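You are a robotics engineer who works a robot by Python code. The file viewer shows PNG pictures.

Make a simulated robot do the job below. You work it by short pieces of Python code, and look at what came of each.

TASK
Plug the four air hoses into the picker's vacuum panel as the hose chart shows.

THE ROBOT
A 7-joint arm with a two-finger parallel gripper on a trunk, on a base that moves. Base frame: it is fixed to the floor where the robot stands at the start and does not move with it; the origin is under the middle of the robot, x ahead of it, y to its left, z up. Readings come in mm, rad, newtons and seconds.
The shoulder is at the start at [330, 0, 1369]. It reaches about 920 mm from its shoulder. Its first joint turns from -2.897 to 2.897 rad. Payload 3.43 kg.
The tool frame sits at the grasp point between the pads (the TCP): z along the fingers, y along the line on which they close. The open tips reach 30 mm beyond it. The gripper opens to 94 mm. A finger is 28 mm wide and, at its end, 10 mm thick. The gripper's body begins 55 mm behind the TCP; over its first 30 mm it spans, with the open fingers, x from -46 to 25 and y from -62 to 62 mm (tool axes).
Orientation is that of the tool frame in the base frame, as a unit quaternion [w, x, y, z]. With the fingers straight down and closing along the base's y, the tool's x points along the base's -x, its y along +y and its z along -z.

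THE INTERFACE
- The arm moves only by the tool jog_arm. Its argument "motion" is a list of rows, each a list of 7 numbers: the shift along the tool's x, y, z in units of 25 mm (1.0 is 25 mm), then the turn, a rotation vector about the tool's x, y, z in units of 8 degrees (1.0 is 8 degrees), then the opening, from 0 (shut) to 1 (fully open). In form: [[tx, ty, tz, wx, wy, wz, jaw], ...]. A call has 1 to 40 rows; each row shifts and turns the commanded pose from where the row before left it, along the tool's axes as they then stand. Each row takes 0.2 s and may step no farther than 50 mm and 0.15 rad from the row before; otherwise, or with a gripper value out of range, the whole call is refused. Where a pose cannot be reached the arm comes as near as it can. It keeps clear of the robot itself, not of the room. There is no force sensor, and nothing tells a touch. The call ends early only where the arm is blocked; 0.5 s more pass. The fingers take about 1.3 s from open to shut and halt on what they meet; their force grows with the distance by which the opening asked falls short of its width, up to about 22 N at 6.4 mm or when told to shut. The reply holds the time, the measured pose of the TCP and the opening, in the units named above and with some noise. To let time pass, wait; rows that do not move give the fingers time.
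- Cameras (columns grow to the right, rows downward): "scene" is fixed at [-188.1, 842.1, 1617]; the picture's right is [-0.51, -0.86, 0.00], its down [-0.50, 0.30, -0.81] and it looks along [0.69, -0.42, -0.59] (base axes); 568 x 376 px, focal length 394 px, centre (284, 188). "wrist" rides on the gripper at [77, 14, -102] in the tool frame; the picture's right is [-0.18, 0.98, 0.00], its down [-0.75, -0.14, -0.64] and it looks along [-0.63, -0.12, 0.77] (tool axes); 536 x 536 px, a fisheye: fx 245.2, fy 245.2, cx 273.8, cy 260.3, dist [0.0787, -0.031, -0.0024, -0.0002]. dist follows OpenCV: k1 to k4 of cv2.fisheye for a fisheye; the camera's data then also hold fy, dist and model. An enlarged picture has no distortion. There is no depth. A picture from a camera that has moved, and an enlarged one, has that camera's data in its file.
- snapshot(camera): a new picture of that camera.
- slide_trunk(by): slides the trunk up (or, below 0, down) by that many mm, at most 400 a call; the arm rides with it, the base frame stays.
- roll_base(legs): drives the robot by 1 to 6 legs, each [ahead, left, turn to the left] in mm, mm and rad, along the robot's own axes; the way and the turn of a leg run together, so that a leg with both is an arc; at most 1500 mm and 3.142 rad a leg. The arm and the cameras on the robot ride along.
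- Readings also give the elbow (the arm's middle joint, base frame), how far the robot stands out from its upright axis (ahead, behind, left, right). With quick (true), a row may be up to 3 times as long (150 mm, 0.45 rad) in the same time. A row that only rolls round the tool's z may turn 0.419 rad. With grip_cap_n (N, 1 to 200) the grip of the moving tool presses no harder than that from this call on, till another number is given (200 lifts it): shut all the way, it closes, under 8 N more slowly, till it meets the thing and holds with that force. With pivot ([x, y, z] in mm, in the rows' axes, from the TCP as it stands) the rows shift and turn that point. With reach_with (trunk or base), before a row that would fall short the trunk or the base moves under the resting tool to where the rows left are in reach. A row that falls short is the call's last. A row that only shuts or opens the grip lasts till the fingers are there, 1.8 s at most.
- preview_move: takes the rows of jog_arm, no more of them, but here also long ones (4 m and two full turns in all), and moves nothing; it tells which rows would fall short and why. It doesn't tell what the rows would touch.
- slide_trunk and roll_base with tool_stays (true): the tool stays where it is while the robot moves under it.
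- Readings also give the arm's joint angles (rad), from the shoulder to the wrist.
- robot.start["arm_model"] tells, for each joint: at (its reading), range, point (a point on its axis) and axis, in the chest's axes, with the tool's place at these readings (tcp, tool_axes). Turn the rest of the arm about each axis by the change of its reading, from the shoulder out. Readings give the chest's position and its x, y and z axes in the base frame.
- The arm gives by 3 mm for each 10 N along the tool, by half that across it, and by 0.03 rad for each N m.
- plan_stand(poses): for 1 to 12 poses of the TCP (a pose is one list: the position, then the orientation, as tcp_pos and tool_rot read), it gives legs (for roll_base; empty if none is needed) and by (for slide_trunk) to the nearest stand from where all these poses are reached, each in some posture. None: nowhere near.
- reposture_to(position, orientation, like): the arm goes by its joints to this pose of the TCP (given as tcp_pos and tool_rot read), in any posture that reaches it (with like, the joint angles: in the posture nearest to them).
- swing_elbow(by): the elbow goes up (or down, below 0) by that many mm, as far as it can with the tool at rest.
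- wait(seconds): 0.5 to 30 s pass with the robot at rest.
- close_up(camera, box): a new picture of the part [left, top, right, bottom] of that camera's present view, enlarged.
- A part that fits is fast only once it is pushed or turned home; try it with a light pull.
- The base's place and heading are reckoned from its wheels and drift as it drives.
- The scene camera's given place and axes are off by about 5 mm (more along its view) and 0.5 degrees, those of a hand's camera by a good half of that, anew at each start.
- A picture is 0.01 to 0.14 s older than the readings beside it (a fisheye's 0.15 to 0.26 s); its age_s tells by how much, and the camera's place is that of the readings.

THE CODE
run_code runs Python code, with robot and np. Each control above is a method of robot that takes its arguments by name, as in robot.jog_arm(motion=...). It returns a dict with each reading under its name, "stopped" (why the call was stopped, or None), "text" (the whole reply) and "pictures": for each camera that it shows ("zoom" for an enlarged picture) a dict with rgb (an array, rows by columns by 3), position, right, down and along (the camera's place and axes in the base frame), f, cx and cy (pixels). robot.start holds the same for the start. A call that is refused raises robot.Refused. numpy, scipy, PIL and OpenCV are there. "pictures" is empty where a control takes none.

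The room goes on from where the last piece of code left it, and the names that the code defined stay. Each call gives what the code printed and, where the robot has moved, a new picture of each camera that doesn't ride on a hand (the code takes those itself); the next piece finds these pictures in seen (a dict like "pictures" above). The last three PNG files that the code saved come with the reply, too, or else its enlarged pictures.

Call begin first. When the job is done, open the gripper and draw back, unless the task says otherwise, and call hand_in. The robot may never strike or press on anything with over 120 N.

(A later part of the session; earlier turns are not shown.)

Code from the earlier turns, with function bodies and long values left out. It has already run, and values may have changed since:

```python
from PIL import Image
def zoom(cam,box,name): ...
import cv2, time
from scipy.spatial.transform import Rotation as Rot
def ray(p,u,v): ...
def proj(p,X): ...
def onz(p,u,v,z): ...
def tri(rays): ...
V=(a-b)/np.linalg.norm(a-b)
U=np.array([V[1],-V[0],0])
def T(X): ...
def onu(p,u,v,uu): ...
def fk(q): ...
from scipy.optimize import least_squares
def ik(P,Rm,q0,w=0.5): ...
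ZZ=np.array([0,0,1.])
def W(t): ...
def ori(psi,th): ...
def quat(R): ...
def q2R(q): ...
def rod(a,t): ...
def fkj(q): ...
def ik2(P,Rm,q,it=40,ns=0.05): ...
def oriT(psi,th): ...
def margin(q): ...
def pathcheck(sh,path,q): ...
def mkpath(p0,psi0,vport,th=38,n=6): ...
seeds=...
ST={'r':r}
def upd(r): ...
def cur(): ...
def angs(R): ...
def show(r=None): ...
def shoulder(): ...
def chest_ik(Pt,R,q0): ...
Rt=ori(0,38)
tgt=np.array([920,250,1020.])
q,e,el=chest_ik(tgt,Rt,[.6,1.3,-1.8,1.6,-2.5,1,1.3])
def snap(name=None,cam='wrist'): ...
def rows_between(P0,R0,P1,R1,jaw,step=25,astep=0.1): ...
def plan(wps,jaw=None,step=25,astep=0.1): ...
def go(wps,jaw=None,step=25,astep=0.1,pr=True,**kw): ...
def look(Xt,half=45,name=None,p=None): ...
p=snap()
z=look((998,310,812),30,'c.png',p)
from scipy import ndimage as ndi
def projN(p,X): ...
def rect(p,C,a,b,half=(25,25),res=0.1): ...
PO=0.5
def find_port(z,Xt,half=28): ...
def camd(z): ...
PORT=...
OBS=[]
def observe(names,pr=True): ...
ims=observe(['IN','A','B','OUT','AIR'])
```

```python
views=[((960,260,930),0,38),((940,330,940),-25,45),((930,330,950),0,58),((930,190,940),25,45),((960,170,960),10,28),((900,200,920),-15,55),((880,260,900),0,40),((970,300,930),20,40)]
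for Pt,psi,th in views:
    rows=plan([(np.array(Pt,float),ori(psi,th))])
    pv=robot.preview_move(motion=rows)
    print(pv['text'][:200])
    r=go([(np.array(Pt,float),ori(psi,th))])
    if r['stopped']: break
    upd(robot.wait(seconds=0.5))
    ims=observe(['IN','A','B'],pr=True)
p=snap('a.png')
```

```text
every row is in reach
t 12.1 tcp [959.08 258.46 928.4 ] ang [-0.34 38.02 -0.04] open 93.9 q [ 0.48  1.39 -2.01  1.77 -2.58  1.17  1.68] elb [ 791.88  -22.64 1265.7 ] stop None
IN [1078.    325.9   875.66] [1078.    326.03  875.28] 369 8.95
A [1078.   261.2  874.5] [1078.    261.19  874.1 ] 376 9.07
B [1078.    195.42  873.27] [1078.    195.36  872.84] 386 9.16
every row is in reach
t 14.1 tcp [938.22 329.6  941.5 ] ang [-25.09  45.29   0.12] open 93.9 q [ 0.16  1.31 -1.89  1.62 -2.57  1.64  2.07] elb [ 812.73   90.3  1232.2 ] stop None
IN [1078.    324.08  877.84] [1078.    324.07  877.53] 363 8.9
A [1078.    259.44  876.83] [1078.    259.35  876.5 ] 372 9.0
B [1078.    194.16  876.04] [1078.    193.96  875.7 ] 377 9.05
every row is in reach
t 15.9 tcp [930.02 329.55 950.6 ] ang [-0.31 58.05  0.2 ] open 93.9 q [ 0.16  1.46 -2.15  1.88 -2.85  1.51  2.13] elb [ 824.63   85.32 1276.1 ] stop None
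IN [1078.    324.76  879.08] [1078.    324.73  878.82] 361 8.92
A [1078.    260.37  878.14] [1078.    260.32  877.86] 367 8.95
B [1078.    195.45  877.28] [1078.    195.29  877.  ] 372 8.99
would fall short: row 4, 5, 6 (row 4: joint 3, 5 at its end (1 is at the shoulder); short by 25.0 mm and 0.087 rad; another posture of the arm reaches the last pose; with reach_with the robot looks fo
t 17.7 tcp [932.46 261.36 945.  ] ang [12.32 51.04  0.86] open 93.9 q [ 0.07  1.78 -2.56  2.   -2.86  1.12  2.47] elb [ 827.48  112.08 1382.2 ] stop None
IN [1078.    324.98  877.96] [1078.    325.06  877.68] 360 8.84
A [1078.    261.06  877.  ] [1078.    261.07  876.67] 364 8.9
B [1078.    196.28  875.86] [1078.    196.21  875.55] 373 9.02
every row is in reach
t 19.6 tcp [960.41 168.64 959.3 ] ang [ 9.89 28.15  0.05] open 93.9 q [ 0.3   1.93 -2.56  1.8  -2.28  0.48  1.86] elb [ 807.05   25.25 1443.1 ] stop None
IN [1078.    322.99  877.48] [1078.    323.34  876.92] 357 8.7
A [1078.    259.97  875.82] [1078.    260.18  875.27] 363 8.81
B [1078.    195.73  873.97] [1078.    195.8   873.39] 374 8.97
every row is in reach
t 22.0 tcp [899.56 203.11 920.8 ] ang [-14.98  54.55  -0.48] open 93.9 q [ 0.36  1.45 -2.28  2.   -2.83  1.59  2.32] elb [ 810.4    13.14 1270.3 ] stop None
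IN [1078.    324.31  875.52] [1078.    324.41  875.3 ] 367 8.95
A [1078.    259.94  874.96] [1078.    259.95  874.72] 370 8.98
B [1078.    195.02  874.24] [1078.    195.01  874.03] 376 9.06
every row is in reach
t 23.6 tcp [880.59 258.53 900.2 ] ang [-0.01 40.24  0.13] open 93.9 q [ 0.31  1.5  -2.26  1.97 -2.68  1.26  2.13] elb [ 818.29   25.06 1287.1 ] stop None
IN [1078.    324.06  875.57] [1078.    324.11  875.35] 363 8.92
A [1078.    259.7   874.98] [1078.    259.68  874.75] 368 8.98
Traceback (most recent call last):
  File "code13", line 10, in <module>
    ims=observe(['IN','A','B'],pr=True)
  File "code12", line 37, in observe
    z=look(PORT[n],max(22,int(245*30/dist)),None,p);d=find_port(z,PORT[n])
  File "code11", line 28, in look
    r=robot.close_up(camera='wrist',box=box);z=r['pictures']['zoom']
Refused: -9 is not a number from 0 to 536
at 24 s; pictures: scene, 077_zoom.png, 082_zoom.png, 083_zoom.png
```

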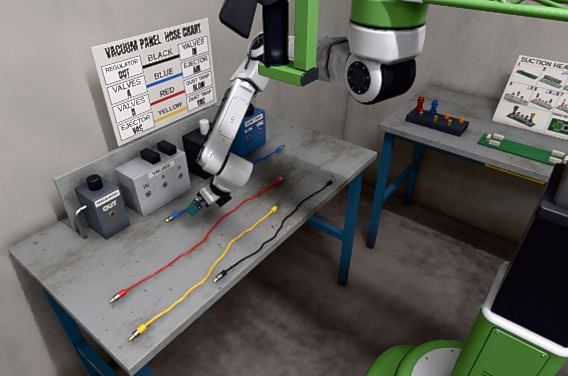

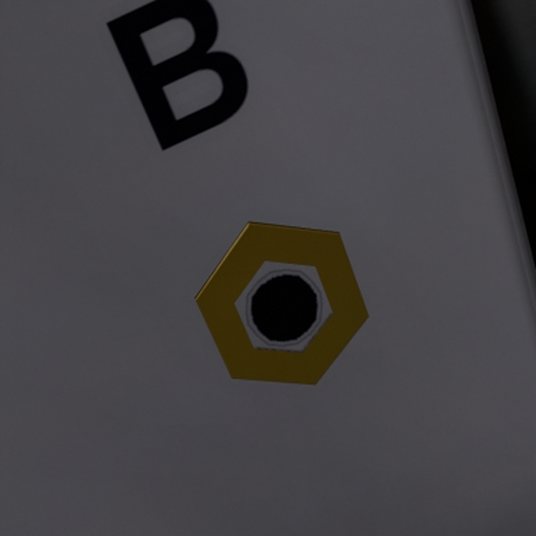

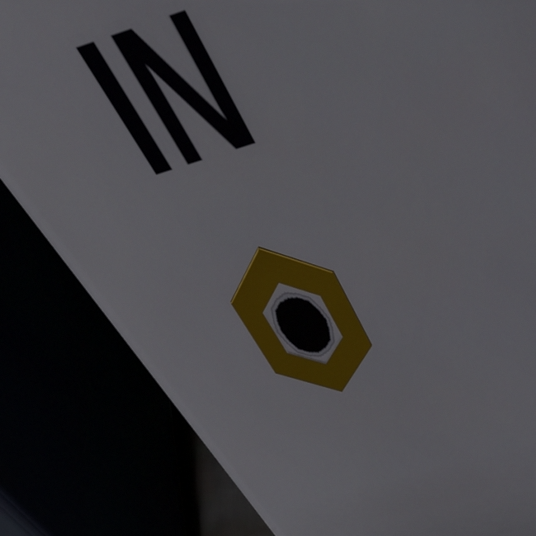

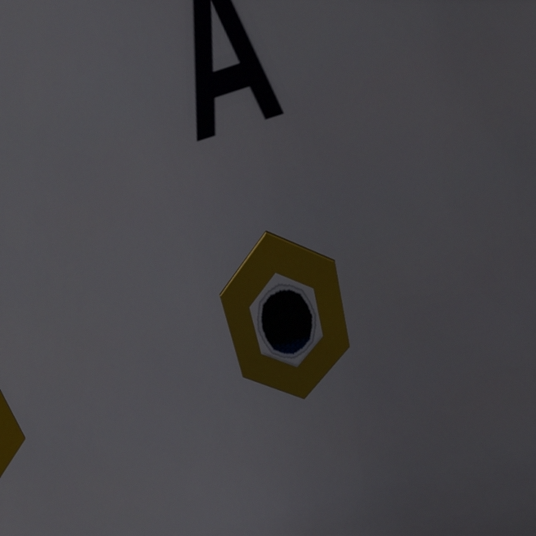

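```python
def corr(cam,he):
    c=dict(cam);M=np.c_[cam['right'],cam['down'],cam['along']]
    u_,_,vt=np.linalg.svd(M);M=u_@vt
    c['position']=np.array(cam['position'])+M@he[:3];M2=M@Rot.from_rotvec(he[3:6]).as_matrix()
    c['right'],c['down'],c['along']=M2.T
    return c
def bundle(obs,key='disc',sp=0.3,sa=0.002):
    names=sorted({o['n'] for o in obs});vs=sorted({o['view'] for o in obs})
    def f(x,raw=False):
        he=x[:6];res=[]
        for o in obs:
            X=x[6+3*names.index(o['n']):][:3];dv=x[6+3*len(names)+6*vs.index(o['view']):][:6]
            c=corr(o['cam'],he)
            if not raw:
                Rv=Rot.from_rotvec(dv[3:]).as_matrix()
                c['position']=o['P']+Rv@(c['position']-o['P'])+dv[:3]
                for k in('right','down','along'):c[k]=Rv@c[k]
            oo,d=ray(c,*o[key]);res+=list(np.cross(W(X)-oo,d)/0.07)
        if raw:return np.array(res).reshape(-1,3)*.07
        dv=x[6+3*len(names):].reshape(-1,6)
        return np.r_[res,he[:3]/3,he[3:]/.006,(dv[:,:3]/sp).ravel(),(dv[:,3:]/sa).ravel()]
    x0=np.r_[np.zeros(6),np.array([PORT[n] for n in names],float).ravel(),np.zeros(6*len(vs))]
    s=least_squares(f,x0,x_scale='jac');C=np.linalg.inv(s.jac.T@s.jac);sd=np.sqrt(np.diag(C))
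    print('he',s.x[:3],np.degrees(s.x[3:6]),'sd',sd[:3],np.degrees(sd[3:6]),'cost',s.cost)
    for i,n in enumerate(names):print(n,s.x[6+3*i:9+3*i],sd[6+3*i:9+3*i])
    print('raw res',np.linalg.norm(f(s.x,True),axis=1))
    dv=s.x[6+3*len(names):].reshape(-1,6);print(np.c_[dv[:,:3],np.degrees(dv[:,3:])])
    return s.x[:6],{n:s.x[6+3*i:9+3*i] for i,n in enumerate(names)}
HE,PP=bundle([o for o in OBS if o['n'] in('IN','A','B')])
```

```text
he [-0.28  2.32 -2.9 ] [ 0.05 -0.25 -0.04] sd [0.82 0.85 0.98] [0.17 0.13 0.15] cost 23.99385889866697
A [1076.05  261.52  878.54] [0.61 0.72 1.  ]
B [1075.3   196.55  878.22] [0.61 0.75 1.05]
IN [1076.83  326.36  878.8 ] [0.69 0.7  1.01]
raw res [0.08 0.19 0.36 1.08 0.92 0.75 0.93 0.95 1.14 0.55 0.53 0.58 0.2  0.37 0.48 0.8  0.72 0.6  1.15 1.02 0.99 1.03 0.96]
[[ 0.3   0.22 -0.33 -0.01 -0.    0.04]
 [ 0.88 -0.04 -0.22 -0.06 -0.06 -0.08]
 [-0.55  0.05 -0.21  0.02  0.17 -0.05]
 [-0.35  0.04 -0.08 -0.02  0.09 -0.02]
 [-0.12 -0.31  0.23 -0.05 -0.07 -0.01]
 [-0.41 -0.34  0.11  0.06  0.1   0.08]
 [ 0.32  0.06  0.29  0.08 -0.15 -0.1 ]
 [-0.07  0.32  0.2   0.1  -0.07  0.13]]
at 24 s; pictures: none, as the robot has not moved
```

```python
def look(Xt,half=45,name=None,p=None,raw=False):
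    p=p or snap()
    c=proj(p,W(Xt));half=int(half);c=np.clip(np.round(c),half,536-half).astype(int)
    box=[int(c[0]-half),int(c[1]-half),int(c[0]+half),int(c[1]+half)]
    z=robot.close_up(camera='wrist',box=box)['pictures']['zoom']
    if name: save(z['rgb'],name)
    return z if raw else corr(z,HE)
def bright(im):
    g=255/max(60,np.percentile(im,99.5));return np.clip(255*(im*g/255.)**0.75,0,255).astype(np.uint8)
def save(im,name): Image.fromarray(bright(im)).save(name)
def go(wps,jaw=None,step=25,astep=0.1,pr=True,check=True,**kw):
    if jaw is not None: ST['jaw']=jaw
    rows=plan(wps,None,step,astep)
    if check:
        pv=robot.preview_move(motion=rows[:40])
        if 'every row is in reach' not in pv['text']: raise Exception(pv['text'])
    for i in range(0,len(rows),40):
        r=upd(robot.jog_arm(motion=rows[i:i+40],**kw))
        if r['stopped']: show();raise Exception('STOPPED '+str(r['text']))
    if pr: show()
    e=np.linalg.norm(cur()[0]-W(wps[-1][0]))
    if e>8: raise Exception('short by %.1f: %s'%(e,r['text']))
    return r
def A(*x): return np.array(x,float)
print(robot.preview_move(motion=plan([(A(940,270,930),ori(0,38)),(A(995,275,910),ori(90,38))]))['text'])
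go([(A(940,270,930),ori(0,38)),(A(995,275,910),ori(90,38))])
p=snap('a.png');z=look((998,315,813),45,'b.png',p)
```

```text
would fall short: row 19 (row 19: joint 3, 5 at its end (1 is at the shoulder); short by 6.0 mm and 0.105 rad; another posture of the arm reaches the last pose; with reach_with the robot looks for a place from which the rows are in reach)
Traceback (most recent call last):
  File "code15", line 27, in <module>
    go([(A(940,270,930),ori(0,38)),(A(995,275,910),ori(90,38))])
    ~~^^^^^^^^^^^^^^^^^^^^^^^^^^^^^^^^^^^^^^^^^^^^^^^^^^^^^^^^^^
  File "code15", line 17, in go
    if 'every row is in reach' not in pv['text']: raise Exception(pv['text'])
                                                  ^^^^^^^^^^^^^^^^^^^^^^^^^^^
Exception: would fall short: row 19 (row 19: joint 3, 5 at its end (1 is at the shoulder); short by 6.0 mm and 0.105 rad; another posture of the arm reaches the last pose; with reach_with the robot looks for a place from which the rows are in reach)
at 24 s; pictures: scene
```

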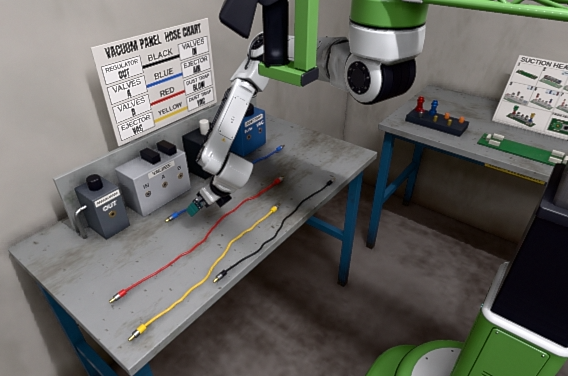

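```python
TH=38
def best_posture(p0,psi,vp,sh=None,pr=True):
    sh=shoulder() if sh is None else np.array(sh,float);res=[]
    for sn,s in seeds.items():
        o=pathcheck(sh,mkpath(p0,psi,vp,TH,n=8),np.array(s))
        if o is None: continue
        qs,el=o;res.append((min(margin(q) for q in qs),sn,np.abs(np.diff(qs,axis=0)).max(),el[:,2].min(),qs[0],qs[-2],qs[-1]))
    res.sort(key=lambda x:-x[0])
    if pr:
        for x in res: print('  %.2f %s step %.2f el %.0f'%x[:4],x[4],x[5])
    return {x[1]:x for x in res}
def sweep(q1):
    q0=np.array(ST['r']['joint angles']);c=shoulder()
    for s in np.linspace(0,1,7):
        p,R,pts,J=fkj(q0+(q1-q0)*s);print('   tip',p+c+30*R[:,2],'cam',p+c+R@A(95,14,-110),'elb',pts[3]+c)
b=best_posture((997,280,833),90,260)
go([(A(930,270,960),ori(0,38))])
q,e,el=chest_ik(A(975,275,950),ori(90,TH),b['Rn'][5]);print(q,e,el);sweep(q)
```

```text
0.31 Lf step 0.25 el 1144 [-1.04  1.34  2.01  1.43 -0.83 -0.58  2.27] [-0.75  1.12  1.6   1.17 -0.58 -1.69  1.07]
  0.27 Rn step 0.61 el 1108 [ 0.4   1.36 -2.    1.46 -2.51  0.97  1.54] [ 0.61  1.02 -1.65  1.08 -1.37  0.98 -1.3 ]
  0.00 Rf step 0.63 el 1049 [ 0.6   0.79 -1.75  1.62  0.15 -1.23 -1.88] [ 0.44  1.47 -2.46  1.26 -0.16  0.5  -1.83]
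t 25.4 tcp [929.51 269.87 961.3 ] ang [-0.12 37.83  0.37] open 93.9 q [ 0.33  1.66 -2.16  1.91 -2.44  1.13  1.97] elb [ 818.21   24.88 1344.4 ] stop None
[ 0.7   1.03 -1.57  1.3  -1.5   1.08 -1.13] 1.6526878680089025e-13 [ 723.43  -63.07 1140.75]
   tip [947.38 270.01 937.27] cam [ 936.5   256.88 1106.18] elb [ 818.45   23.26 1344.76]
   tip [940.12 273.82 917.88] cam [ 955.75  287.94 1086.33] elb [ 812.2     3.   1308.77]
   tip [934.15 281.68 905.33] cam [ 970.3   314.03 1068.02] elb [ 801.61  -15.64 1273.22]
   tip [932.62 291.57 900.59] cam [ 979.26  331.89 1058.77] elb [ 787.01  -32.05 1238.38]
   tip [938.22 300.01 903.65] cam [ 984.42  336.38 1062.91] elb [ 768.82  -45.7  1204.53]
   tip [952.44 302.44 913.19] cam [ 987.8   321.23 1078.17] elb [ 747.52  -56.09 1171.92]
   tip [974.9  293.92 926.48] cam [ 988.87  282.6  1095.29] elb [ 723.65  -62.84 1140.8 ]
at 25 s; pictures: scene
```

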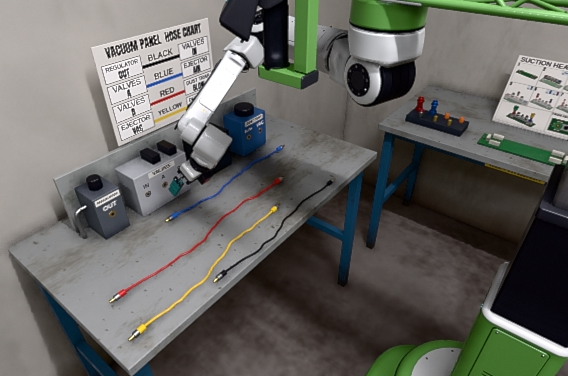

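```python
def jaw(j,n=1,**kw):
    ST['jaw']=j;r=upd(robot.jog_arm(motion=[[0,0,0,0,0,0,j]]*n,**kw));return r
jaw(0.5)
upd(robot.reposture_to(position=W(A(975,275,950)).tolist(),orientation=quat(ori(90,TH)),like=q.tolist()));show()
go([(A(990,280,890),ori(90,TH))])
print(robot.preview_move(motion=plan([(A(997,280,833),ori(90,TH)),(A(990,280,900),ori(90,TH)),(A(990,260,900),ori(0,TH)),(A(1035,260,897),ori(0,TH))]))['text'])
p=snap('a.png');z=look((998,315,813),50,'b.png',p)
```

```text
t 30.8 tcp [975.08 276.08 950.6 ] ang [89.81 37.63 -0.04] open 46.8 q [ 0.7   1.05 -1.6   1.3  -1.48  1.06 -1.12] elb [ 726.47  -64.43 1146.8 ] stop None
t 31.9 tcp [991.86 279.27 890.  ] ang [90.39 38.37 -0.05] open 46.8 q [ 0.61  0.95 -1.57  1.07 -1.45  1.02 -1.32] elb [ 726.42  -29.29 1124.9 ] stop None
every row is in reach
at 32 s; pictures: scene, a.png, b.png
```

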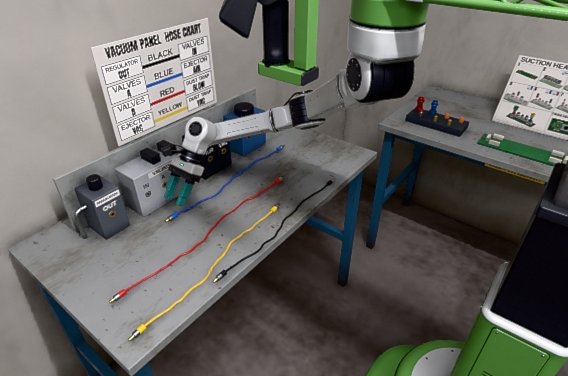

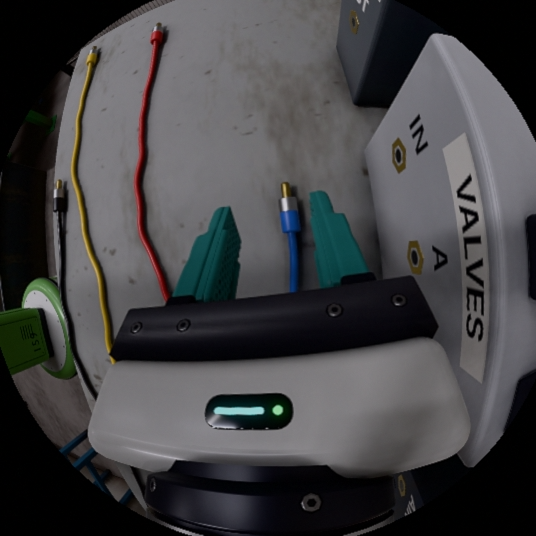

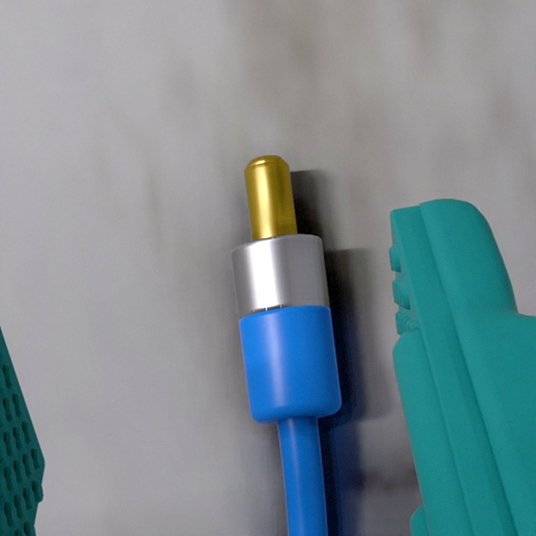

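```python
PV=[z]
for Pt in [A(960,280,890),A(985,240,880),A(985,320,900)]:
    go([(Pt,ori(90,TH))]);upd(robot.wait(seconds=0.5))
    PV.append(look((998,315,813),45))
DIM=dict(Rs=8.,Rt=4.,Lt=15.,Lc=12.,Ls=20.,rf=2.5)
def score(im,col):
    f=cv2.GaussianBlur(im.astype(np.float32),(0,0),0.8);R_,G,B=f[...,0],f[...,1],f[...,2]
    if col=='blue':return B-R_
    if col=='red':return R_-(G+B)/2
    if col in('yellow','brass'):return (R_+G)/2-B
    if col=='black':return -np.sqrt(f.sum(2)+1)*8
def axis_of(yaw,pit):
    y,p_=np.radians(yaw),np.radians(pit);return np.cos(p_)*(np.cos(y)*U+np.sin(y)*V)+np.sin(p_)*ZZ
def plug_pts(x,cam,D=None,parts=('sl','tip','ring','end','rear')):
    # x: collar-front centre (table coords), yaw, pitch. returns points, outward dirs, kind
    D=D or DIM;C=W(x[:3]);a=axis_of(x[3],x[4]);o=cam['position'];w=o-C;w=w-(w@a)*a;d=np.linalg.norm(w);e1=w/d;e2=np.cross(a,e1)
    P=[];N=[];K=[]
    def side(r,ss,k):
        c=r/d;s_=np.sqrt(1-c*c)
        for sg in(1,-1):
            n=c*e1+sg*s_*e2
            for s in ss:P.append(C+s*a+r*n);N.append(n);K.append(k)
    if 'sl' in parts: side(D['Rs'],np.linspace(-D['Lc']-D['Ls']+3.5,-D['Lc']-1.5,12),'sl')
    if 'col' in parts: side(D['Rs'],np.linspace(-D['Lc']+1.5,-1.5,8),'col')
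    if 'tip' in parts: side(D['Rt'],np.linspace(3.5,D['Lt']-3.5,10),'tip')
    if 'ring' in parts:
        for t in np.linspace(-1.2,1.2,14):P.append(C-D['Lc']*a+D['Rs']*(np.cos(t)*e1+np.sin(t)*e2));N.append(a);K.append('ring')
    if 'front' in parts:
        for t in np.linspace(-.35,.35,6):P.append(C+D['Rs']*(np.cos(t)*e1+np.sin(t)*e2));N.append(a);K.append('front')
    if 'end' in parts:
        c0=C+(D['Lt']-D['rf'])*a;vw=o-c0;vw/=np.linalg.norm(vw);up=a-(a@vw)*vw;up/=np.linalg.norm(up);sd=np.cross(vw,up)
        for t in np.linspace(-1.1,1.1,11):
            n=np.cos(t)*up+np.sin(t)*sd;m=n-(n@a)*a;m/=max(np.linalg.norm(m),0.15)
            P.append(c0+(D['Rt']-D['rf'])*m+D['rf']*n);N.append(n);K.append('end')
    return np.array(P),np.array(N),K
def edges(x,cam,col,D,win,parts):
    P,N,K=plug_pts(x,cam,D,parts);uv=projN(cam,P);n=projN(cam,P+N*.1)-uv;sc=np.linalg.norm(projN(cam,P[0]+cam['right'])-uv[0]);n/=np.linalg.norm(n,axis=1)[:,None]
    Ss=score(cam['rgb'],col);Sb=score(cam['rgb'],'brass');f=cam['rgb'].astype(np.float32);teal=cv2.GaussianBlur(((f[...,1]>1.6*f[...,0]+3)&(f[...,1]>0.8*f[...,2])).astype(np.float32),(0,0),1.5)
    ts=np.arange(-win*sc,win*sc+.01,.25);out=[];ok=[]
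    for i in range(len(P)):
        pts=uv[i]+ts[:,None]*n[i]-PO;S=Sb if K[i] in('tip','end','front') else Ss
        pr=ndi.map_coordinates(S,[pts[:,1],pts[:,0]],order=1,mode='nearest');g=-ndi.gaussian_filter1d(pr,3,order=1)*4
        if K[i]=='front':g=-g
        j=np.argmax(g);tl=ndi.map_coordinates(teal,[pts[:,1],pts[:,0]],order=1,mode='nearest')
        good=g[j]>1.2 and 1<j<len(g)-2 and tl[max(0,j-16):j+16].max()<0.4 and (0<uv[i]).all() and (uv[i]<535).all()
        out.append(uv[i]+ts[j]*n[i]);ok.append(good)
    return np.array(out),n,np.array(ok),sc
def fit_plug(cams,x0,col,free=(),wins=(3,1.5,.8,.5),parts=('sl','tip','ring','end'),prior=None,name=None,D0=None):
    x=np.array(x0,float);D=dict(D0 or DIM)
    for win in wins:
        E=[edges(x,c,col,D,win,parts) for c in cams]
        def f(y):
            DD=dict(D);DD.update(zip(free,y[5:]));res=[]
            for c,(e,n,ok,sc) in zip(cams,E):
                uv=projN(c,plug_pts(y[:5],c,DD,parts)[0]);res+=list((((uv-e)*n).sum(1)/sc/0.08)[ok])
            if prior is not None: res+=list(prior(y))
            res+=list((y[:5]-x0)/np.array([30,30,30,30,15]))
            return np.array(res)
        s=least_squares(f,np.r_[x,[D[k] for k in free]],loss='soft_l1');x=s.x[:5];D.update(zip(free,s.x[5:]))
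    sd=np.sqrt(np.diag(np.linalg.inv(s.jac.T@s.jac)))
    print('plug',x,'sd',sd[:5],{k:round(D[k],2) for k in free},'n',[int(e[2].sum()) for e in E],'medres',round(float(np.median(np.abs(s.fun))*.08),3))
    if name:
        ims=[]
        for c,(e,n,ok,sc) in zip(cams,E):
            im=bright(c['rgb']).copy();uv=projN(c,plug_pts(x,c,D,parts)[0])
            for q_,k in zip(uv,ok):cv2.circle(im,(int(q_[0]),int(q_[1])),1,(0,255,0) if k else (255,0,255),-1)
            ims.append(im)
        Image.fromarray(np.hstack(ims)).save(name)
    return x,D
print([T(onz(PV[0],*px,814)) for px in[(267,157),(277,238),(285,310),(297,418)]])
```

```text
t 32.7 tcp [956.77 279.85 890.9 ] ang [89.81 37.84  0.26] open 46.8 q [ 0.71  0.94 -1.64  1.24 -1.52  0.99 -1.21] elb [ 704.48  -51.53 1118.4 ] stop None
t 33.9 tcp [987.92 240.89 880.1 ] ang [89.79 38.05  0.12] open 46.8 q [ 0.7   0.94 -1.6   1.08 -1.45  1.03 -1.38] elb [ 713.14  -51.44 1120.3 ] stop None
t 35.7 tcp [980.65 319.09 898.6 ] ang [90.35 37.99 -0.23] open 46.8 q [ 0.56  0.97 -1.59  1.12 -1.48  0.98 -1.21] elb [ 739.81  -18.17 1127.1 ] stop None
[array([1000.03,  333.99,  814.  ]), array([999.84, 320.44, 814.  ]), array([999.54, 308.39, 814.  ]), array([999.07, 290.27, 814.  ])]
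at 36 s; pictures: scene, 103_zoom.png, 108_zoom.png, 113_zoom.png
```

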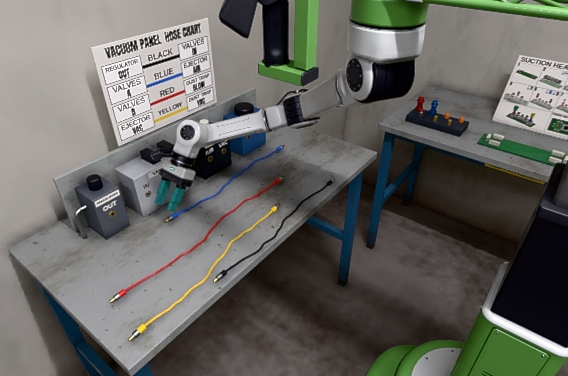

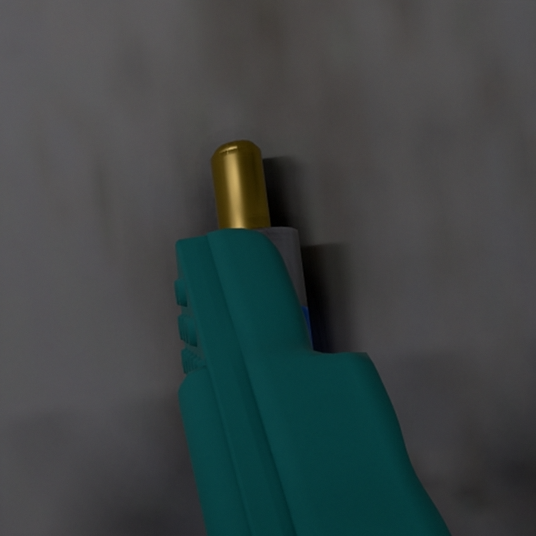

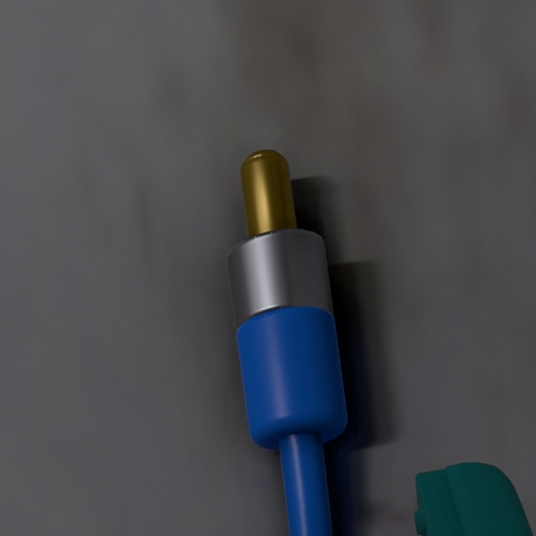

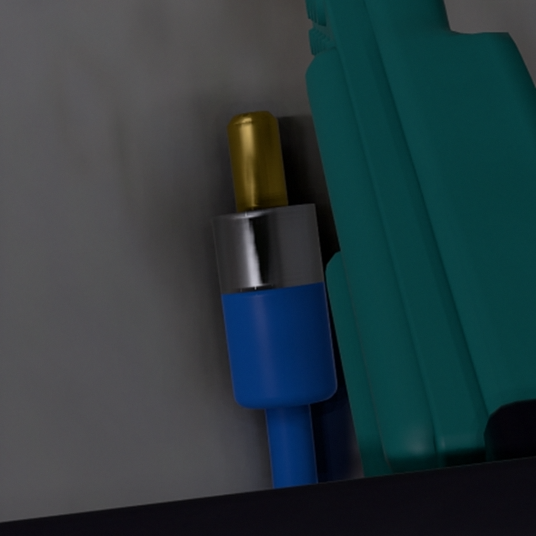

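```python
a_=T(onz(PV[0],277,238,814));b_=T(onz(PV[0],297,418,814))
x0=np.r_[a_,np.degrees(np.arctan2(*(a_-b_)[[1,0]])),0]
for c in PV: fit_plug([c],x0,'blue',free=('Lt','Rt'))
x,D=fit_plug(PV,x0,'blue',free=('Rs','Rt','Lt','rf'),name='a.png')
```

```text
plug [999.16 321.01 804.8   89.26  -0.04] sd [0.02 0.1  0.54 0.05 0.71] {'Lt': np.float64(15.43), 'Rt': np.float64(3.86)} n [69] medres 0.02
plug [998.54 322.09 803.45  89.45  -2.43] sd [1.01 0.95 7.58 0.45 3.98] {'Lt': np.float64(16.64), 'Rt': np.float64(3.99)} n [37] medres 0.017
plug [999.25 322.   808.48  89.34   0.2 ] sd [0.02 0.17 0.51 0.05 0.71] {'Lt': np.float64(15.45), 'Rt': np.float64(3.84)} n [69] medres 0.017
plug [998.33 321.95 808.76  89.2    0.16] sd [0.01 0.08 0.57 0.05 0.7 ] {'Lt': np.float64(15.4), 'Rt': np.float64(3.9)} n [66] medres 0.005
plug [998.79 320.96 806.21  90.5   -8.5 ] sd [0.03 0.1  0.14 0.08 0.5 ] {'Rs': np.float64(7.95), 'Rt': np.float64(3.82), 'Lt': np.float64(16.71), 'rf': np.float64(1.41)} n [47, 31, 58, 57] medres 0.215
at 36 s; pictures: none, as the robot has not moved
```

```python
PORT.update({k:list(v) for k,v in PP.items()});PORT['OUT']=[1078,448,879]
def observe(names,pr=True,p=None):
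    p=p or snap();P,R=cur();out={}
    for n in names:
        dist=np.linalg.norm(W(PORT[n])-p['position'])
        z=look(PORT[n],max(22,int(245*28/dist)),None,p,raw=True);zc=corr(z,HE);d=find_port(zc,PORT[n],22)
        if d is None: print(n,'none');continue
        out[n]=d;d2={k:v for k,v in d.items() if k!='im'}
        OBS.append(dict(n=n,cam=camd(z),P=P,R=R,view=ST['r']['clock'],**d2))
        if pr: print(n,d['Xhex'],d['Xdisc'],round(d['area'],1),round(2*np.sqrt(d['darea']/np.pi),2))
    return out
DIM.update(Rt=3.87,Lt=15.4)
PORT['PL']=[999,321.5,812]
xp=A(999,321.5,808,89.3,0)
for Pt,psi,th in [(A(985,255,860),90,38),(A(930,260,870),80,38),(A(970,190,870),90,45),(A(985,300,880),90,55),(A(975,290,870),60,38),(A(985,290,865),90,28)]:
    try: go([(Pt,ori(psi,th))])
    except Exception as e: print(e);continue
    upd(robot.wait(seconds=0.5));p=snap()
    zr=look((999,315,813),45,None,p,raw=True);zc=corr(zr,HE)
    x,_=fit_plug([zc],xp,'blue');P,R=cur()
    OBS.append(dict(n='PL',cam=camd(zr),P=P,R=R,view=ST['r']['clock'],disc=projN(zc,W(x[:3])),x=x,rgb=zr['rgb']))
    observe(['IN'],p=p)
HE2,PP2=bundle([o for o in OBS if o['n'] in('IN','A','B','PL')],sp=0.4)
```

```text
t 37.2 tcp [983.93 257.03 858.9 ] ang [90.19 38.15 -0.25] open 46.8 q [ 0.65  0.92 -1.6   1.02 -1.44  1.01 -1.41] elb [ 712.08  -36.59 1110.8 ] stop None
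plug [998.52 322.41 809.05  89.17   0.26] sd [0.01 0.13 0.3  0.05 0.21] {} n [69] medres 0.018
IN [1076.83  327.08  875.45] [1076.83  327.28  875.04] 376.8 9.02
t 38.7 tcp [932.86 259.15 871.6 ] ang [79.74 37.89  0.1 ] open 46.8 q [ 0.87  0.91 -1.75  1.38 -1.65  0.87 -1.  ] elb [ 670.48  -81.87 1105.9 ] stop None
plug [998.83 321.11 810.38  89.29   0.39] sd [0.08 0.12 0.3  0.07 0.2 ] {} n [69] medres 0.007
IN [1076.83  325.18  878.03] [1076.83  325.3   877.71] 371.0 9.01
t 40.5 tcp [971.29 190.46 871.8 ] ang [89.75 44.88 -0.09] open 46.8 q [ 0.84  0.88 -1.61  1.06 -1.34  1.09 -1.58] elb [ 674.79  -72.72 1103.2 ] stop None
plug [998.29 323.11 809.97  89.29   0.24] sd [0.03 0.32 0.38 0.06 0.15] {} n [63] medres 0.034
IN [1076.83  327.95  876.97] [1076.83  328.41  876.45] 364.4 8.87
t 42.6 tcp [983.19 300.94 879.2 ] ang [90.11 55.21 -0.04] open 46.8 q [ 0.61  0.8  -1.49  0.96 -1.21  1.01 -1.64] elb [ 699.07   -8.01 1082.8 ] stop None
plug [998.23 321.61 810.23  89.3    0.29] sd [0.01 0.12 0.32 0.05 0.23] {} n [69] medres 0.016
IN [1076.83  326.51  876.49] [1076.83  326.69  876.08] 383.4 9.1
t 45.0 tcp [975.69 289.73 869.7 ] ang [60.26 37.83  0.11] open 46.8 q [ 0.73  0.98 -1.77  1.36 -1.85  0.66 -0.44] elb [ 709.53  -63.14 1125.1 ] stop None
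plug [998.38 322.02 810.15  89.16  -0.11] sd [0.02 0.08 0.3  0.05 0.26] {} n [69] medres 0.017
IN [1076.83  326.9   876.08] [1076.83  326.98  875.71] 380.4 9.09
t 47.2 tcp [983.49 291.99 865.  ] ang [90.05 27.87  0.3 ] open 46.8 q [ 0.53  1.05 -1.72  1.08 -1.52  0.95 -1.14] elb [ 749.15  -16.09 1150.9 ] stop None
plug [997.61 322.3  808.84  89.12  -0.14] sd [0.01 0.04 0.26 0.05 0.33] {} n [69] medres 0.008
IN [1076.83  326.62  874.01] [1076.83  326.65  873.62] 388.6 9.2
he [ 0.97  2.06 -2.63] [-0.17 -0.2  -0.13] sd [0.59 0.47 0.86] [0.14 0.12 0.13] cost 36.1121640284941
A [1075.63  260.51  877.16] [0.37 0.42 0.86]
B [1075.    195.43  876.85] [0.43 0.45 0.93]
IN [1076.32  325.46  877.36] [0.41 0.42 0.84]
PL [999.3  321.13 809.98] [0.33 0.3  0.9 ]
raw res [0.37 0.4  0.51 1.1  0.86 0.63 0.78 0.75 0.9  0.86 0.83 0.89 0.29 0.39 0.47 0.63 0.62 0.54 1.33 1.23 1.24 0.88 0.76 0.37 0.34 0.96 1.28 0.54 0.3
 0.24 0.53 0.41 0.29 0.64 0.96]
[[ 0.52  0.31 -0.43 -0.01 -0.03  0.03]
 [ 1.   -0.07 -0.44 -0.05 -0.01 -0.07]
 [-0.37 -0.1  -0.33 -0.01  0.11 -0.04]
 [-0.67  0.07 -0.14 -0.01  0.1  -0.03]
 [-0.46 -0.43  0.25 -0.01 -0.   -0.01]
 [-0.42 -0.3   0.05  0.02  0.06  0.04]
 [ 0.52 -0.11  0.44  0.03 -0.14 -0.11]
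 [-0.21  0.27  0.25  0.07 -0.04  0.1 ]
 [-0.06 -0.49  0.89  0.01 -0.    0.06]
 [-0.44  0.84 -0.65 -0.02  0.08  0.12]
 [ 0.17 -0.27 -0.12 -0.06 -0.1   0.03]
 [-0.29  0.18 -0.61  0.03  0.04 -0.03]
 [ 0.1   0.29  0.09  0.07  0.03 -0.06]
 [ 0.61 -0.2   0.73  0.   -0.03 -0.02]]
at 48 s; pictures: scene, 144_zoom.png, 149_zoom.png, 150_zoom.png
```

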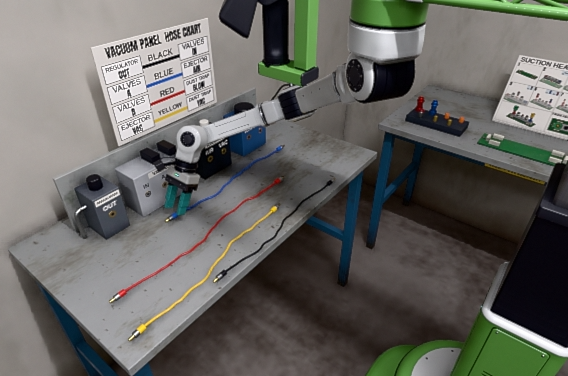

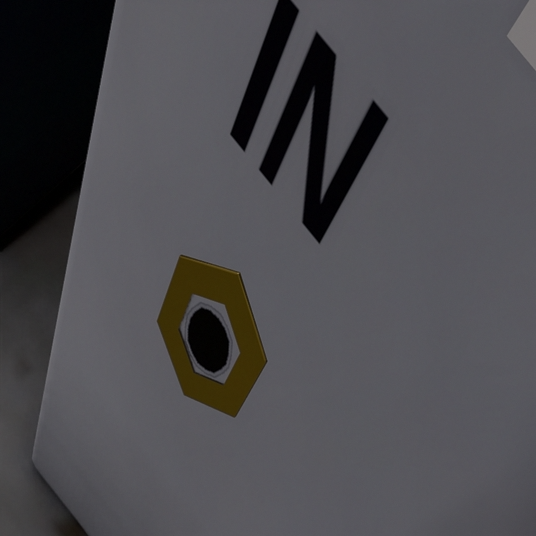

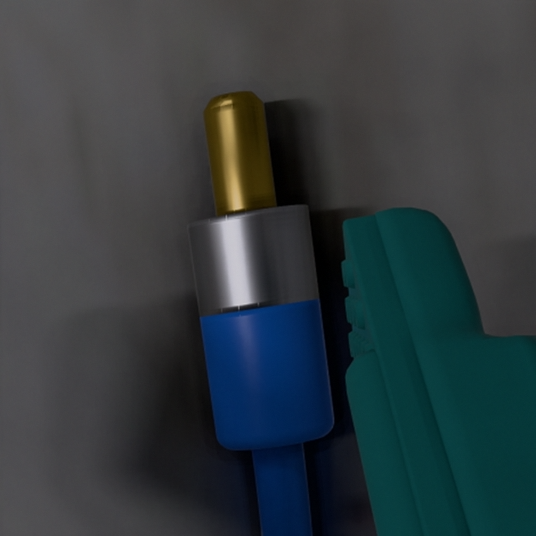

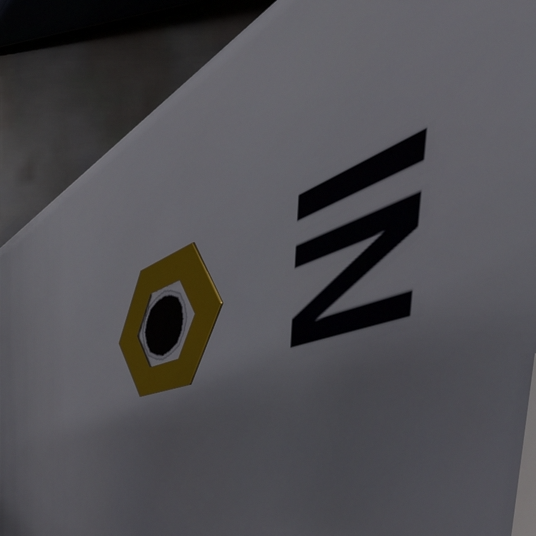

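```python
HE=HE2;PORT.update({k:list(v) for k,v in PP2.items()})
def settle(t=0.5): return upd(robot.wait(seconds=t))
def fine(Pt,R,tol=0.3,n=3,pr=True):
    for i in range(n):
        settle();P0,R0=cur();e=np.linalg.norm(P0-W(Pt));ea=np.degrees(np.linalg.norm(Rot.from_matrix(R0.T@R).as_rotvec()))
        if pr: print('  err',T(P0)-Pt,round(ea,2))
        if e<tol and ea<0.3:break
        upd(robot.jog_arm(motion=rows_between(P0,R0,W(Pt),R,ST['jaw'])))
    else: settle()
    if pr: show()
def grasp_pose(x,back=33.,dz=25.8):
    h=A(np.cos(np.radians(x[3])),np.sin(np.radians(x[3])),0)
    return x[:3]-back*h+A(0,0,dz),ori(x[3],TH)
xp=A(999.3,321.1,810,89.2,0)
G,RG=grasp_pose(xp)
go([(G+A(0,0,20),RG)],jaw=0.4);fine(G+A(0,0,20),RG)
def toolpt(t):
    P,R=cur();return P+R@np.array(t,float)
p=snap();z=look(T(toolpt((5,0,25))),55,None,p);im=bright(z['rgb']).copy();w=ST['r']['opening']/2
for sx in(-14,14):
    for sy in(-w,w):
        q_=projN(z,toolpt((sx,sy,30)));cv2.circle(im,(int(q_[0]),int(q_[1])),2,(255,0,0),-1)
Image.fromarray(im).save('a.png')
x,_=fit_plug([z],xp,'blue',name='b.png')
```

```text
t 48.7 tcp [999.68 286.7  856.1 ] ang [89.29 37.73 -0.28] open 37.8 q [ 0.53  0.94 -1.61  0.93 -1.37  0.95 -1.4 ] elb [ 731.84   -7.12 1122.4 ] stop None
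  err [ 0.81 -1.5   0.3 ] 0.4
  err [-1.7   0.58 -0.1 ] 0.2
  err [ 1.36 -1.18  1.2 ] 0.2
t 52.8 tcp [998.22 289.76 854.1 ] ang [89.06 38.28 -0.  ] open 37.8 q [ 0.54  0.93 -1.61  0.94 -1.37  0.94 -1.4 ] elb [ 732.16   -7.68 1117.7 ] stop None
plug [999.63 319.68 808.58  89.54  -0.07] sd [0.03 0.07 0.27 0.05 0.27] {} n [69] medres 0.009
at 53 s; pictures: scene, a.png, b.png
```

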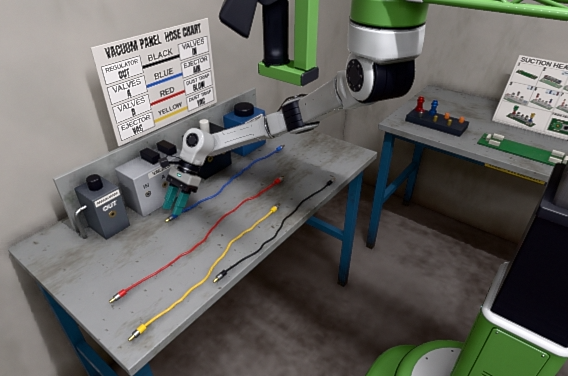

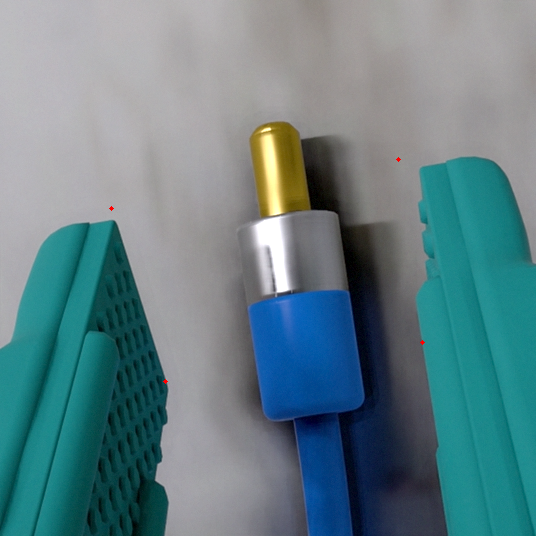

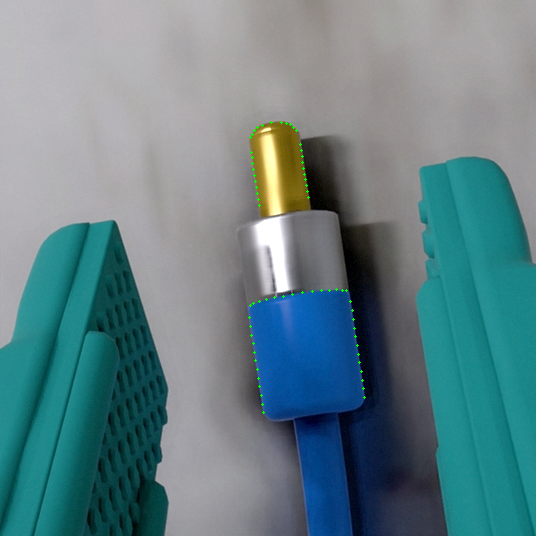

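```python
import io,contextlib
def quiet(f,*a,**k):
    with contextlib.redirect_stdout(io.StringIO()): return f(*a,**k)
def step(dT,n=1,rot=None,wait=0.5,**kw):
    P,R=cur();t=R.T@W(np.array(dT,float))/25/n;w=np.zeros(3) if rot is None else R.T@W(np.array(rot,float))/8/n
    r=upd(robot.jog_arm(motion=[[float(a) for a in (*t,*w,ST['jaw'])]]*n,**kw))
    if r['stopped']: print('STOPPED',r['text'])
    if wait: settle(wait)
    return r
cum=np.zeros(3);base=None
for d in [(0,0,0),(0,0,0),(0,1,0),(0,1,0),(0,1,0),(0,-1,0),(0,-1,0),(0,-1,0),(1,0,0),(1,0,0),(-1,0,0),(-1,0,0),(0,0,1),(0,0,1),(0,0,-1),(0,0,-1)]:
    step(d);cum+=d
    z=look(T(toolpt((5,0,25))),55);x,_=quiet(fit_plug,[z],xp,'blue')
    Pm=T(cur()[0]);tr=Pm-(x[:3]-xp[:3])
    if base is None: base=tr.copy()
    print(cum,'read-cmd',Pm-base-cum,'cam-cmd',tr-base-cum,angs(cur()[1]),x[3:])
```

```text
[0. 0. 0.] read-cmd [ 0.38 -1.41 -1.53] cam-cmd [0. 0. 0.] [89.06 38.28 -0.  ] [89.52 -0.03]
[0. 0. 0.] read-cmd [ 0.38 -1.41 -1.53] cam-cmd [ 0.08  0.   -0.11] [89.06 38.28 -0.  ] [89.53 -0.13]
[0. 1. 0.] read-cmd [ 0.73 -1.8  -1.43] cam-cmd [ 1.61 -2.45  0.04] [89.06 38.28 -0.  ] [89.43  0.08]
[0. 2. 0.] read-cmd [ 0.73 -2.8  -1.53] cam-cmd [ 1.64 -3.19 -0.06] [89.06 38.28 -0.  ] [89.42  0.07]
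[0. 3. 0.] read-cmd [ 0.8  -2.54 -1.33] cam-cmd [-0.5  -2.08 -0.2 ] [89.06 38.28 -0.  ] [89.41  0.04]
[0. 2. 0.] read-cmd [ 1.06 -2.5  -0.93] cam-cmd [ 1.97 -2.7   0.66] [89.06 38.28 -0.  ] [89.51 -0.02]
[0. 1. 0.] read-cmd [ 0.54 -1.19 -1.83] cam-cmd [ 0.74 -0.9  -1.01] [89.18 38.24 -0.06] [89.43  0.02]
[0. 0. 0.] read-cmd [ 1.04 -1.9  -1.53] cam-cmd [ 1.4  -1.64 -0.17] [89.18 38.24 -0.06] [89.43  0.02]
[1. 0. 0.] read-cmd [ 2.14 -1.77 -2.63] cam-cmd [ 1.12 -2.1  -1.92] [89.06 38.28 -0.  ] [89.39  0.1 ]
[2. 0. 0.] read-cmd [ 2.11 -2.05  0.27] cam-cmd [ 1.69 -2.    1.35] [89.06 38.28 -0.  ] [89.42  0.19]
[1. 0. 0.] read-cmd [ 0.9  -1.38 -1.73] cam-cmd [ 0.35 -2.45 -0.83] [89.06 38.28 -0.  ] [89.47  0.05]
[0. 0. 0.] read-cmd [ 0.13 -1.75 -0.53] cam-cmd [-0.59 -1.83 -0.07] [89.06 38.28 -0.  ] [89.54  0.02]
[0. 0. 1.] read-cmd [-0.63 -2.84 -0.03] cam-cmd [-0.89 -1.74  0.45] [89.06 38.28 -0.  ] [89.41  0.04]
[0. 0. 2.] read-cmd [-0.5  -2.79 -0.43] cam-cmd [-0.69 -2.1   1.5 ] [89.06 38.28 -0.  ] [89.45  0.04]
[0. 0. 1.] read-cmd [ 0.97 -0.47 -1.63] cam-cmd [ 1.15 -0.48 -0.  ] [89.06 38.28 -0.  ] [89.36 -0.12]
[0. 0. 0.] read-cmd [ 0.26 -1.15 -1.43] cam-cmd [ 1.03 -1.19 -1.55] [89.09 38.22 -0.09] [89.45 -0.07]
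at 68 s; pictures: scene, 219_zoom.png, 223_zoom.png, 227_zoom.png
```

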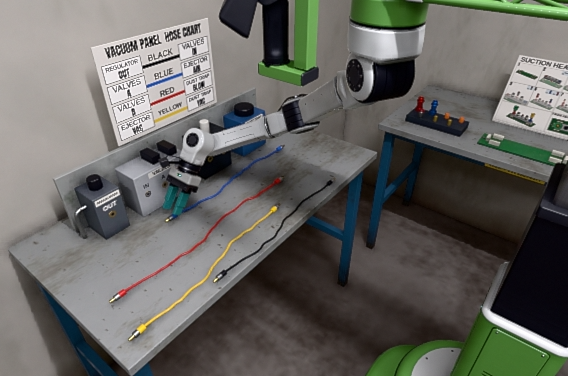

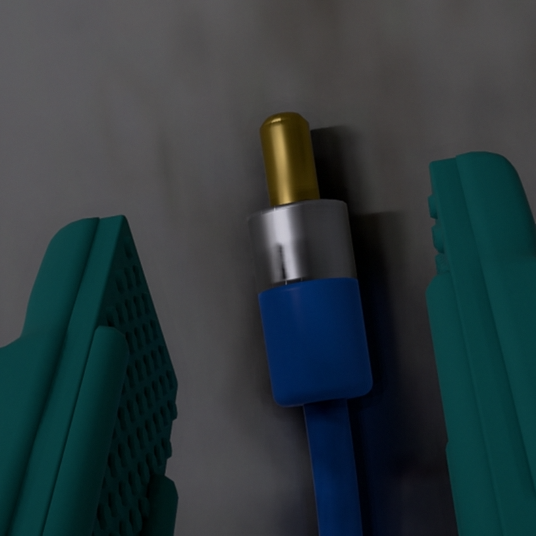

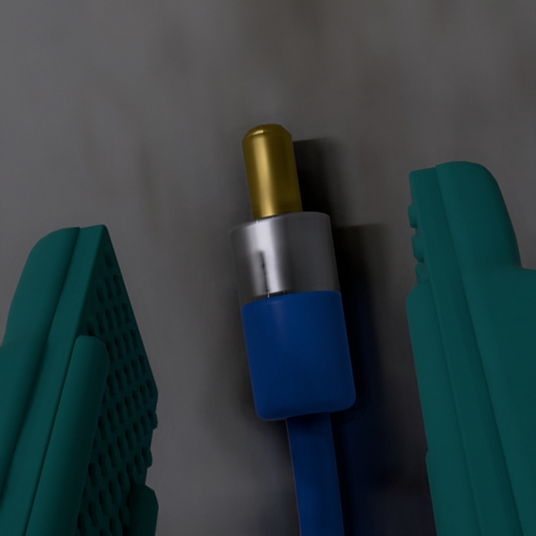

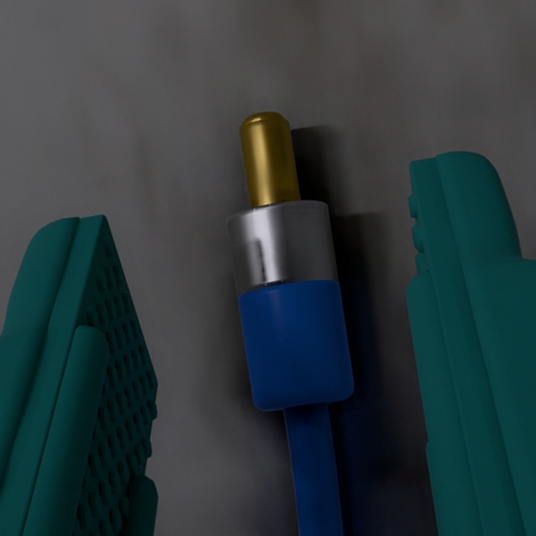

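```python
CMD={'P':W(base+A(0.7,-1.8,-1.2)),'R':cur()[1],'n':6}
def integ(rows):
    for r_ in rows:
        CMD['P']=CMD['P']+CMD['R']@(np.array(r_[:3])*25);CMD['R']=CMD['R']@Rot.from_rotvec(np.radians(np.array(r_[3:6])*8)).as_matrix()
def resync(n=1):
    CMD['P'],CMD['R']=cur();CMD['n']=n
def learn():
    P,R=cur();CMD['n']=min(CMD['n']+1,7);k=1/CMD['n']
    CMD['P']=CMD['P']+k*(P-CMD['P']);CMD['R']=CMD['R']@Rot.from_rotvec(k*Rot.from_matrix(CMD['R'].T@R).as_rotvec()).as_matrix()
def plan(wps,jaw=None,step=25,astep=0.1):
    P,R=CMD['P'],CMD['R'];rows=[];jaw=ST['jaw'] if jaw is None else jaw
    for Pt,R1 in wps:
        P1=W(Pt);rows+=rows_between(P,R,P1,R1,jaw,step,astep);P,R=P1,R1
    return rows
def pv(wps,step=25,astep=0.1):
    rows=plan(wps,None,step,astep)
    if len(rows)>40: rows=plan(wps,None,50,0.2)
    return robot.preview_move(motion=rows)['text']
def go(wps,jaw=None,step=25,astep=0.1,pr=True,check=True,free=True,wait=0.5,**kw):
    if jaw is not None: ST['jaw']=jaw
    rows=plan(wps,None,step,astep)
    if check:
        t=pv(wps,step,astep)
        if 'every row is in reach' not in t: raise Exception(t)
    for i in range(0,len(rows),40):
        r=upd(robot.jog_arm(motion=rows[i:i+40],**kw));integ(rows[i:i+40])
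        if r['stopped']: show();resync();raise Exception('STOPPED '+str(r['text']))
    if wait: settle(wait)
    e=T(cur()[0]-CMD['P'])
    if pr: show();print('   lag',e)
    if np.linalg.norm(e)>(8 if free else 25): resync();raise Exception('short by %s: %s'%(e,r['text']))
    if free: learn()
    return e
def cmdT(): return T(CMD['P'])
def rel(d,**k): return go([(cmdT()+np.array(d,float),CMD['R'])],**k)
def repost(Pt,R,q):
    upd(robot.reposture_to(position=W(Pt).tolist(),orientation=quat(R),like=list(map(float,q))));settle();show()
    CMD['P']=W(Pt);CMD['R']=R.copy();CMD['n']=2;learn()
xp=A(999.4,321.0,808.8,89.4,0)
G,RG=grasp_pose(xp,32.5,25.5)
go([(G,RG)],step=8)
z=look(T(toolpt((5,0,25))),55);x,_=fit_plug([z],xp,'blue',name='a.png')
def intool(x):
    P,R=cur();a=R.T@axis_of(x[3],x[4]);return R.T@(W(x[:3])-P),a
print(intool(x),x[:3]-T(cur()[0]))
```

```text
t 69.6 tcp [998.85 287.57 834.7 ] ang [89.09 38.22 -0.09] open 37.8 q [ 0.51  0.91 -1.6   0.87 -1.35  0.93 -1.46] elb [ 731.38    4.37 1110.6 ] stop None
   lag [-0.21 -0.93  0.4 ]
plug [1000.13  320.82  808.7    89.37   -0.07] sd [0.03 0.07 0.24 0.05 0.24] {} n [69] medres 0.016
(array([10.05,  0.8 , 41.01]), array([ 0.78, -0.  ,  0.62])) [  1.29  33.25 -26.  ]
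at 70 s; pictures: scene, a.png
```

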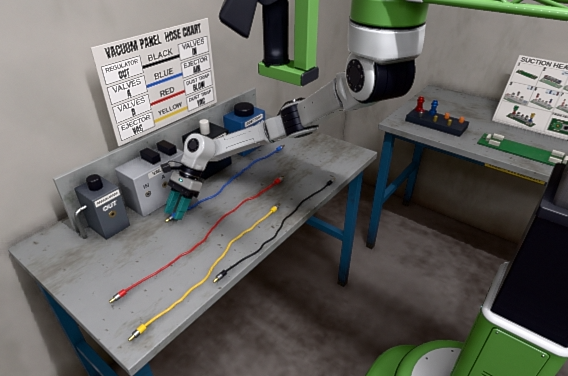

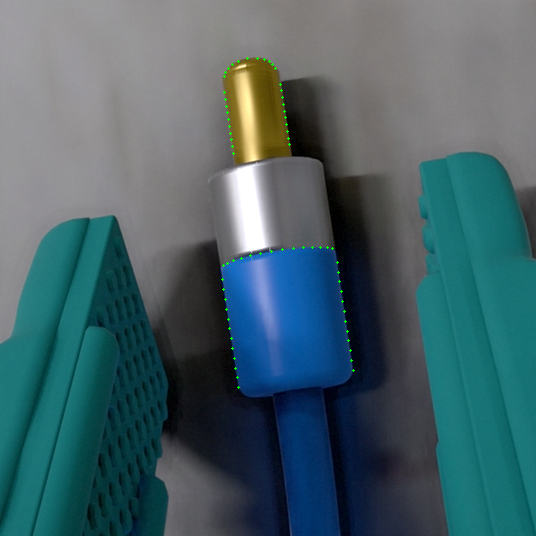

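```python
jaw(0.22);jaw(0.0);settle();show()
def inhand(col,x0=None,name=None,t0=None,**k):
    P,R=cur()
    if x0 is None:
        c,a=t0 or ST['hand'];aw=T(R@a);x0=np.r_[T(P+R@c),np.degrees(np.arctan2(aw[1],aw[0])),np.degrees(np.arcsin(aw[2]))]
    z=look(x0[:3]-8*T(axis_of(*x0[3:])),50);x,_=fit_plug([z],x0,col,name=name,**k)
    c,a=intool(x);print('  in tool',c,'pitch in tool %.2f yaw %.2f'%(np.degrees(np.arctan2(a[2],a[0])),np.degrees(np.arcsin(a[1]))))
    return x,(c,a),z
x,h,z=inhand('blue',x0=xp,name='a.png');ST['hand']=h
```

```text
t 71.9 tcp [999.16 287.55 834.9 ] ang [89.18 38.12 -0.16] open 14.7 q [ 0.51  0.91 -1.6   0.87 -1.35  0.93 -1.47] elb [ 728.22    4.02 1110.1 ] stop None
plug [1001.39  320.71  808.69   89.02   -0.15] sd [0.06 0.17 0.55 0.13 0.47] {} n [54] medres 0.028
  in tool [ 9.93  1.83 41.1 ] pitch in tool 38.27 yaw 0.17
at 72 s; pictures: scene, a.png
```

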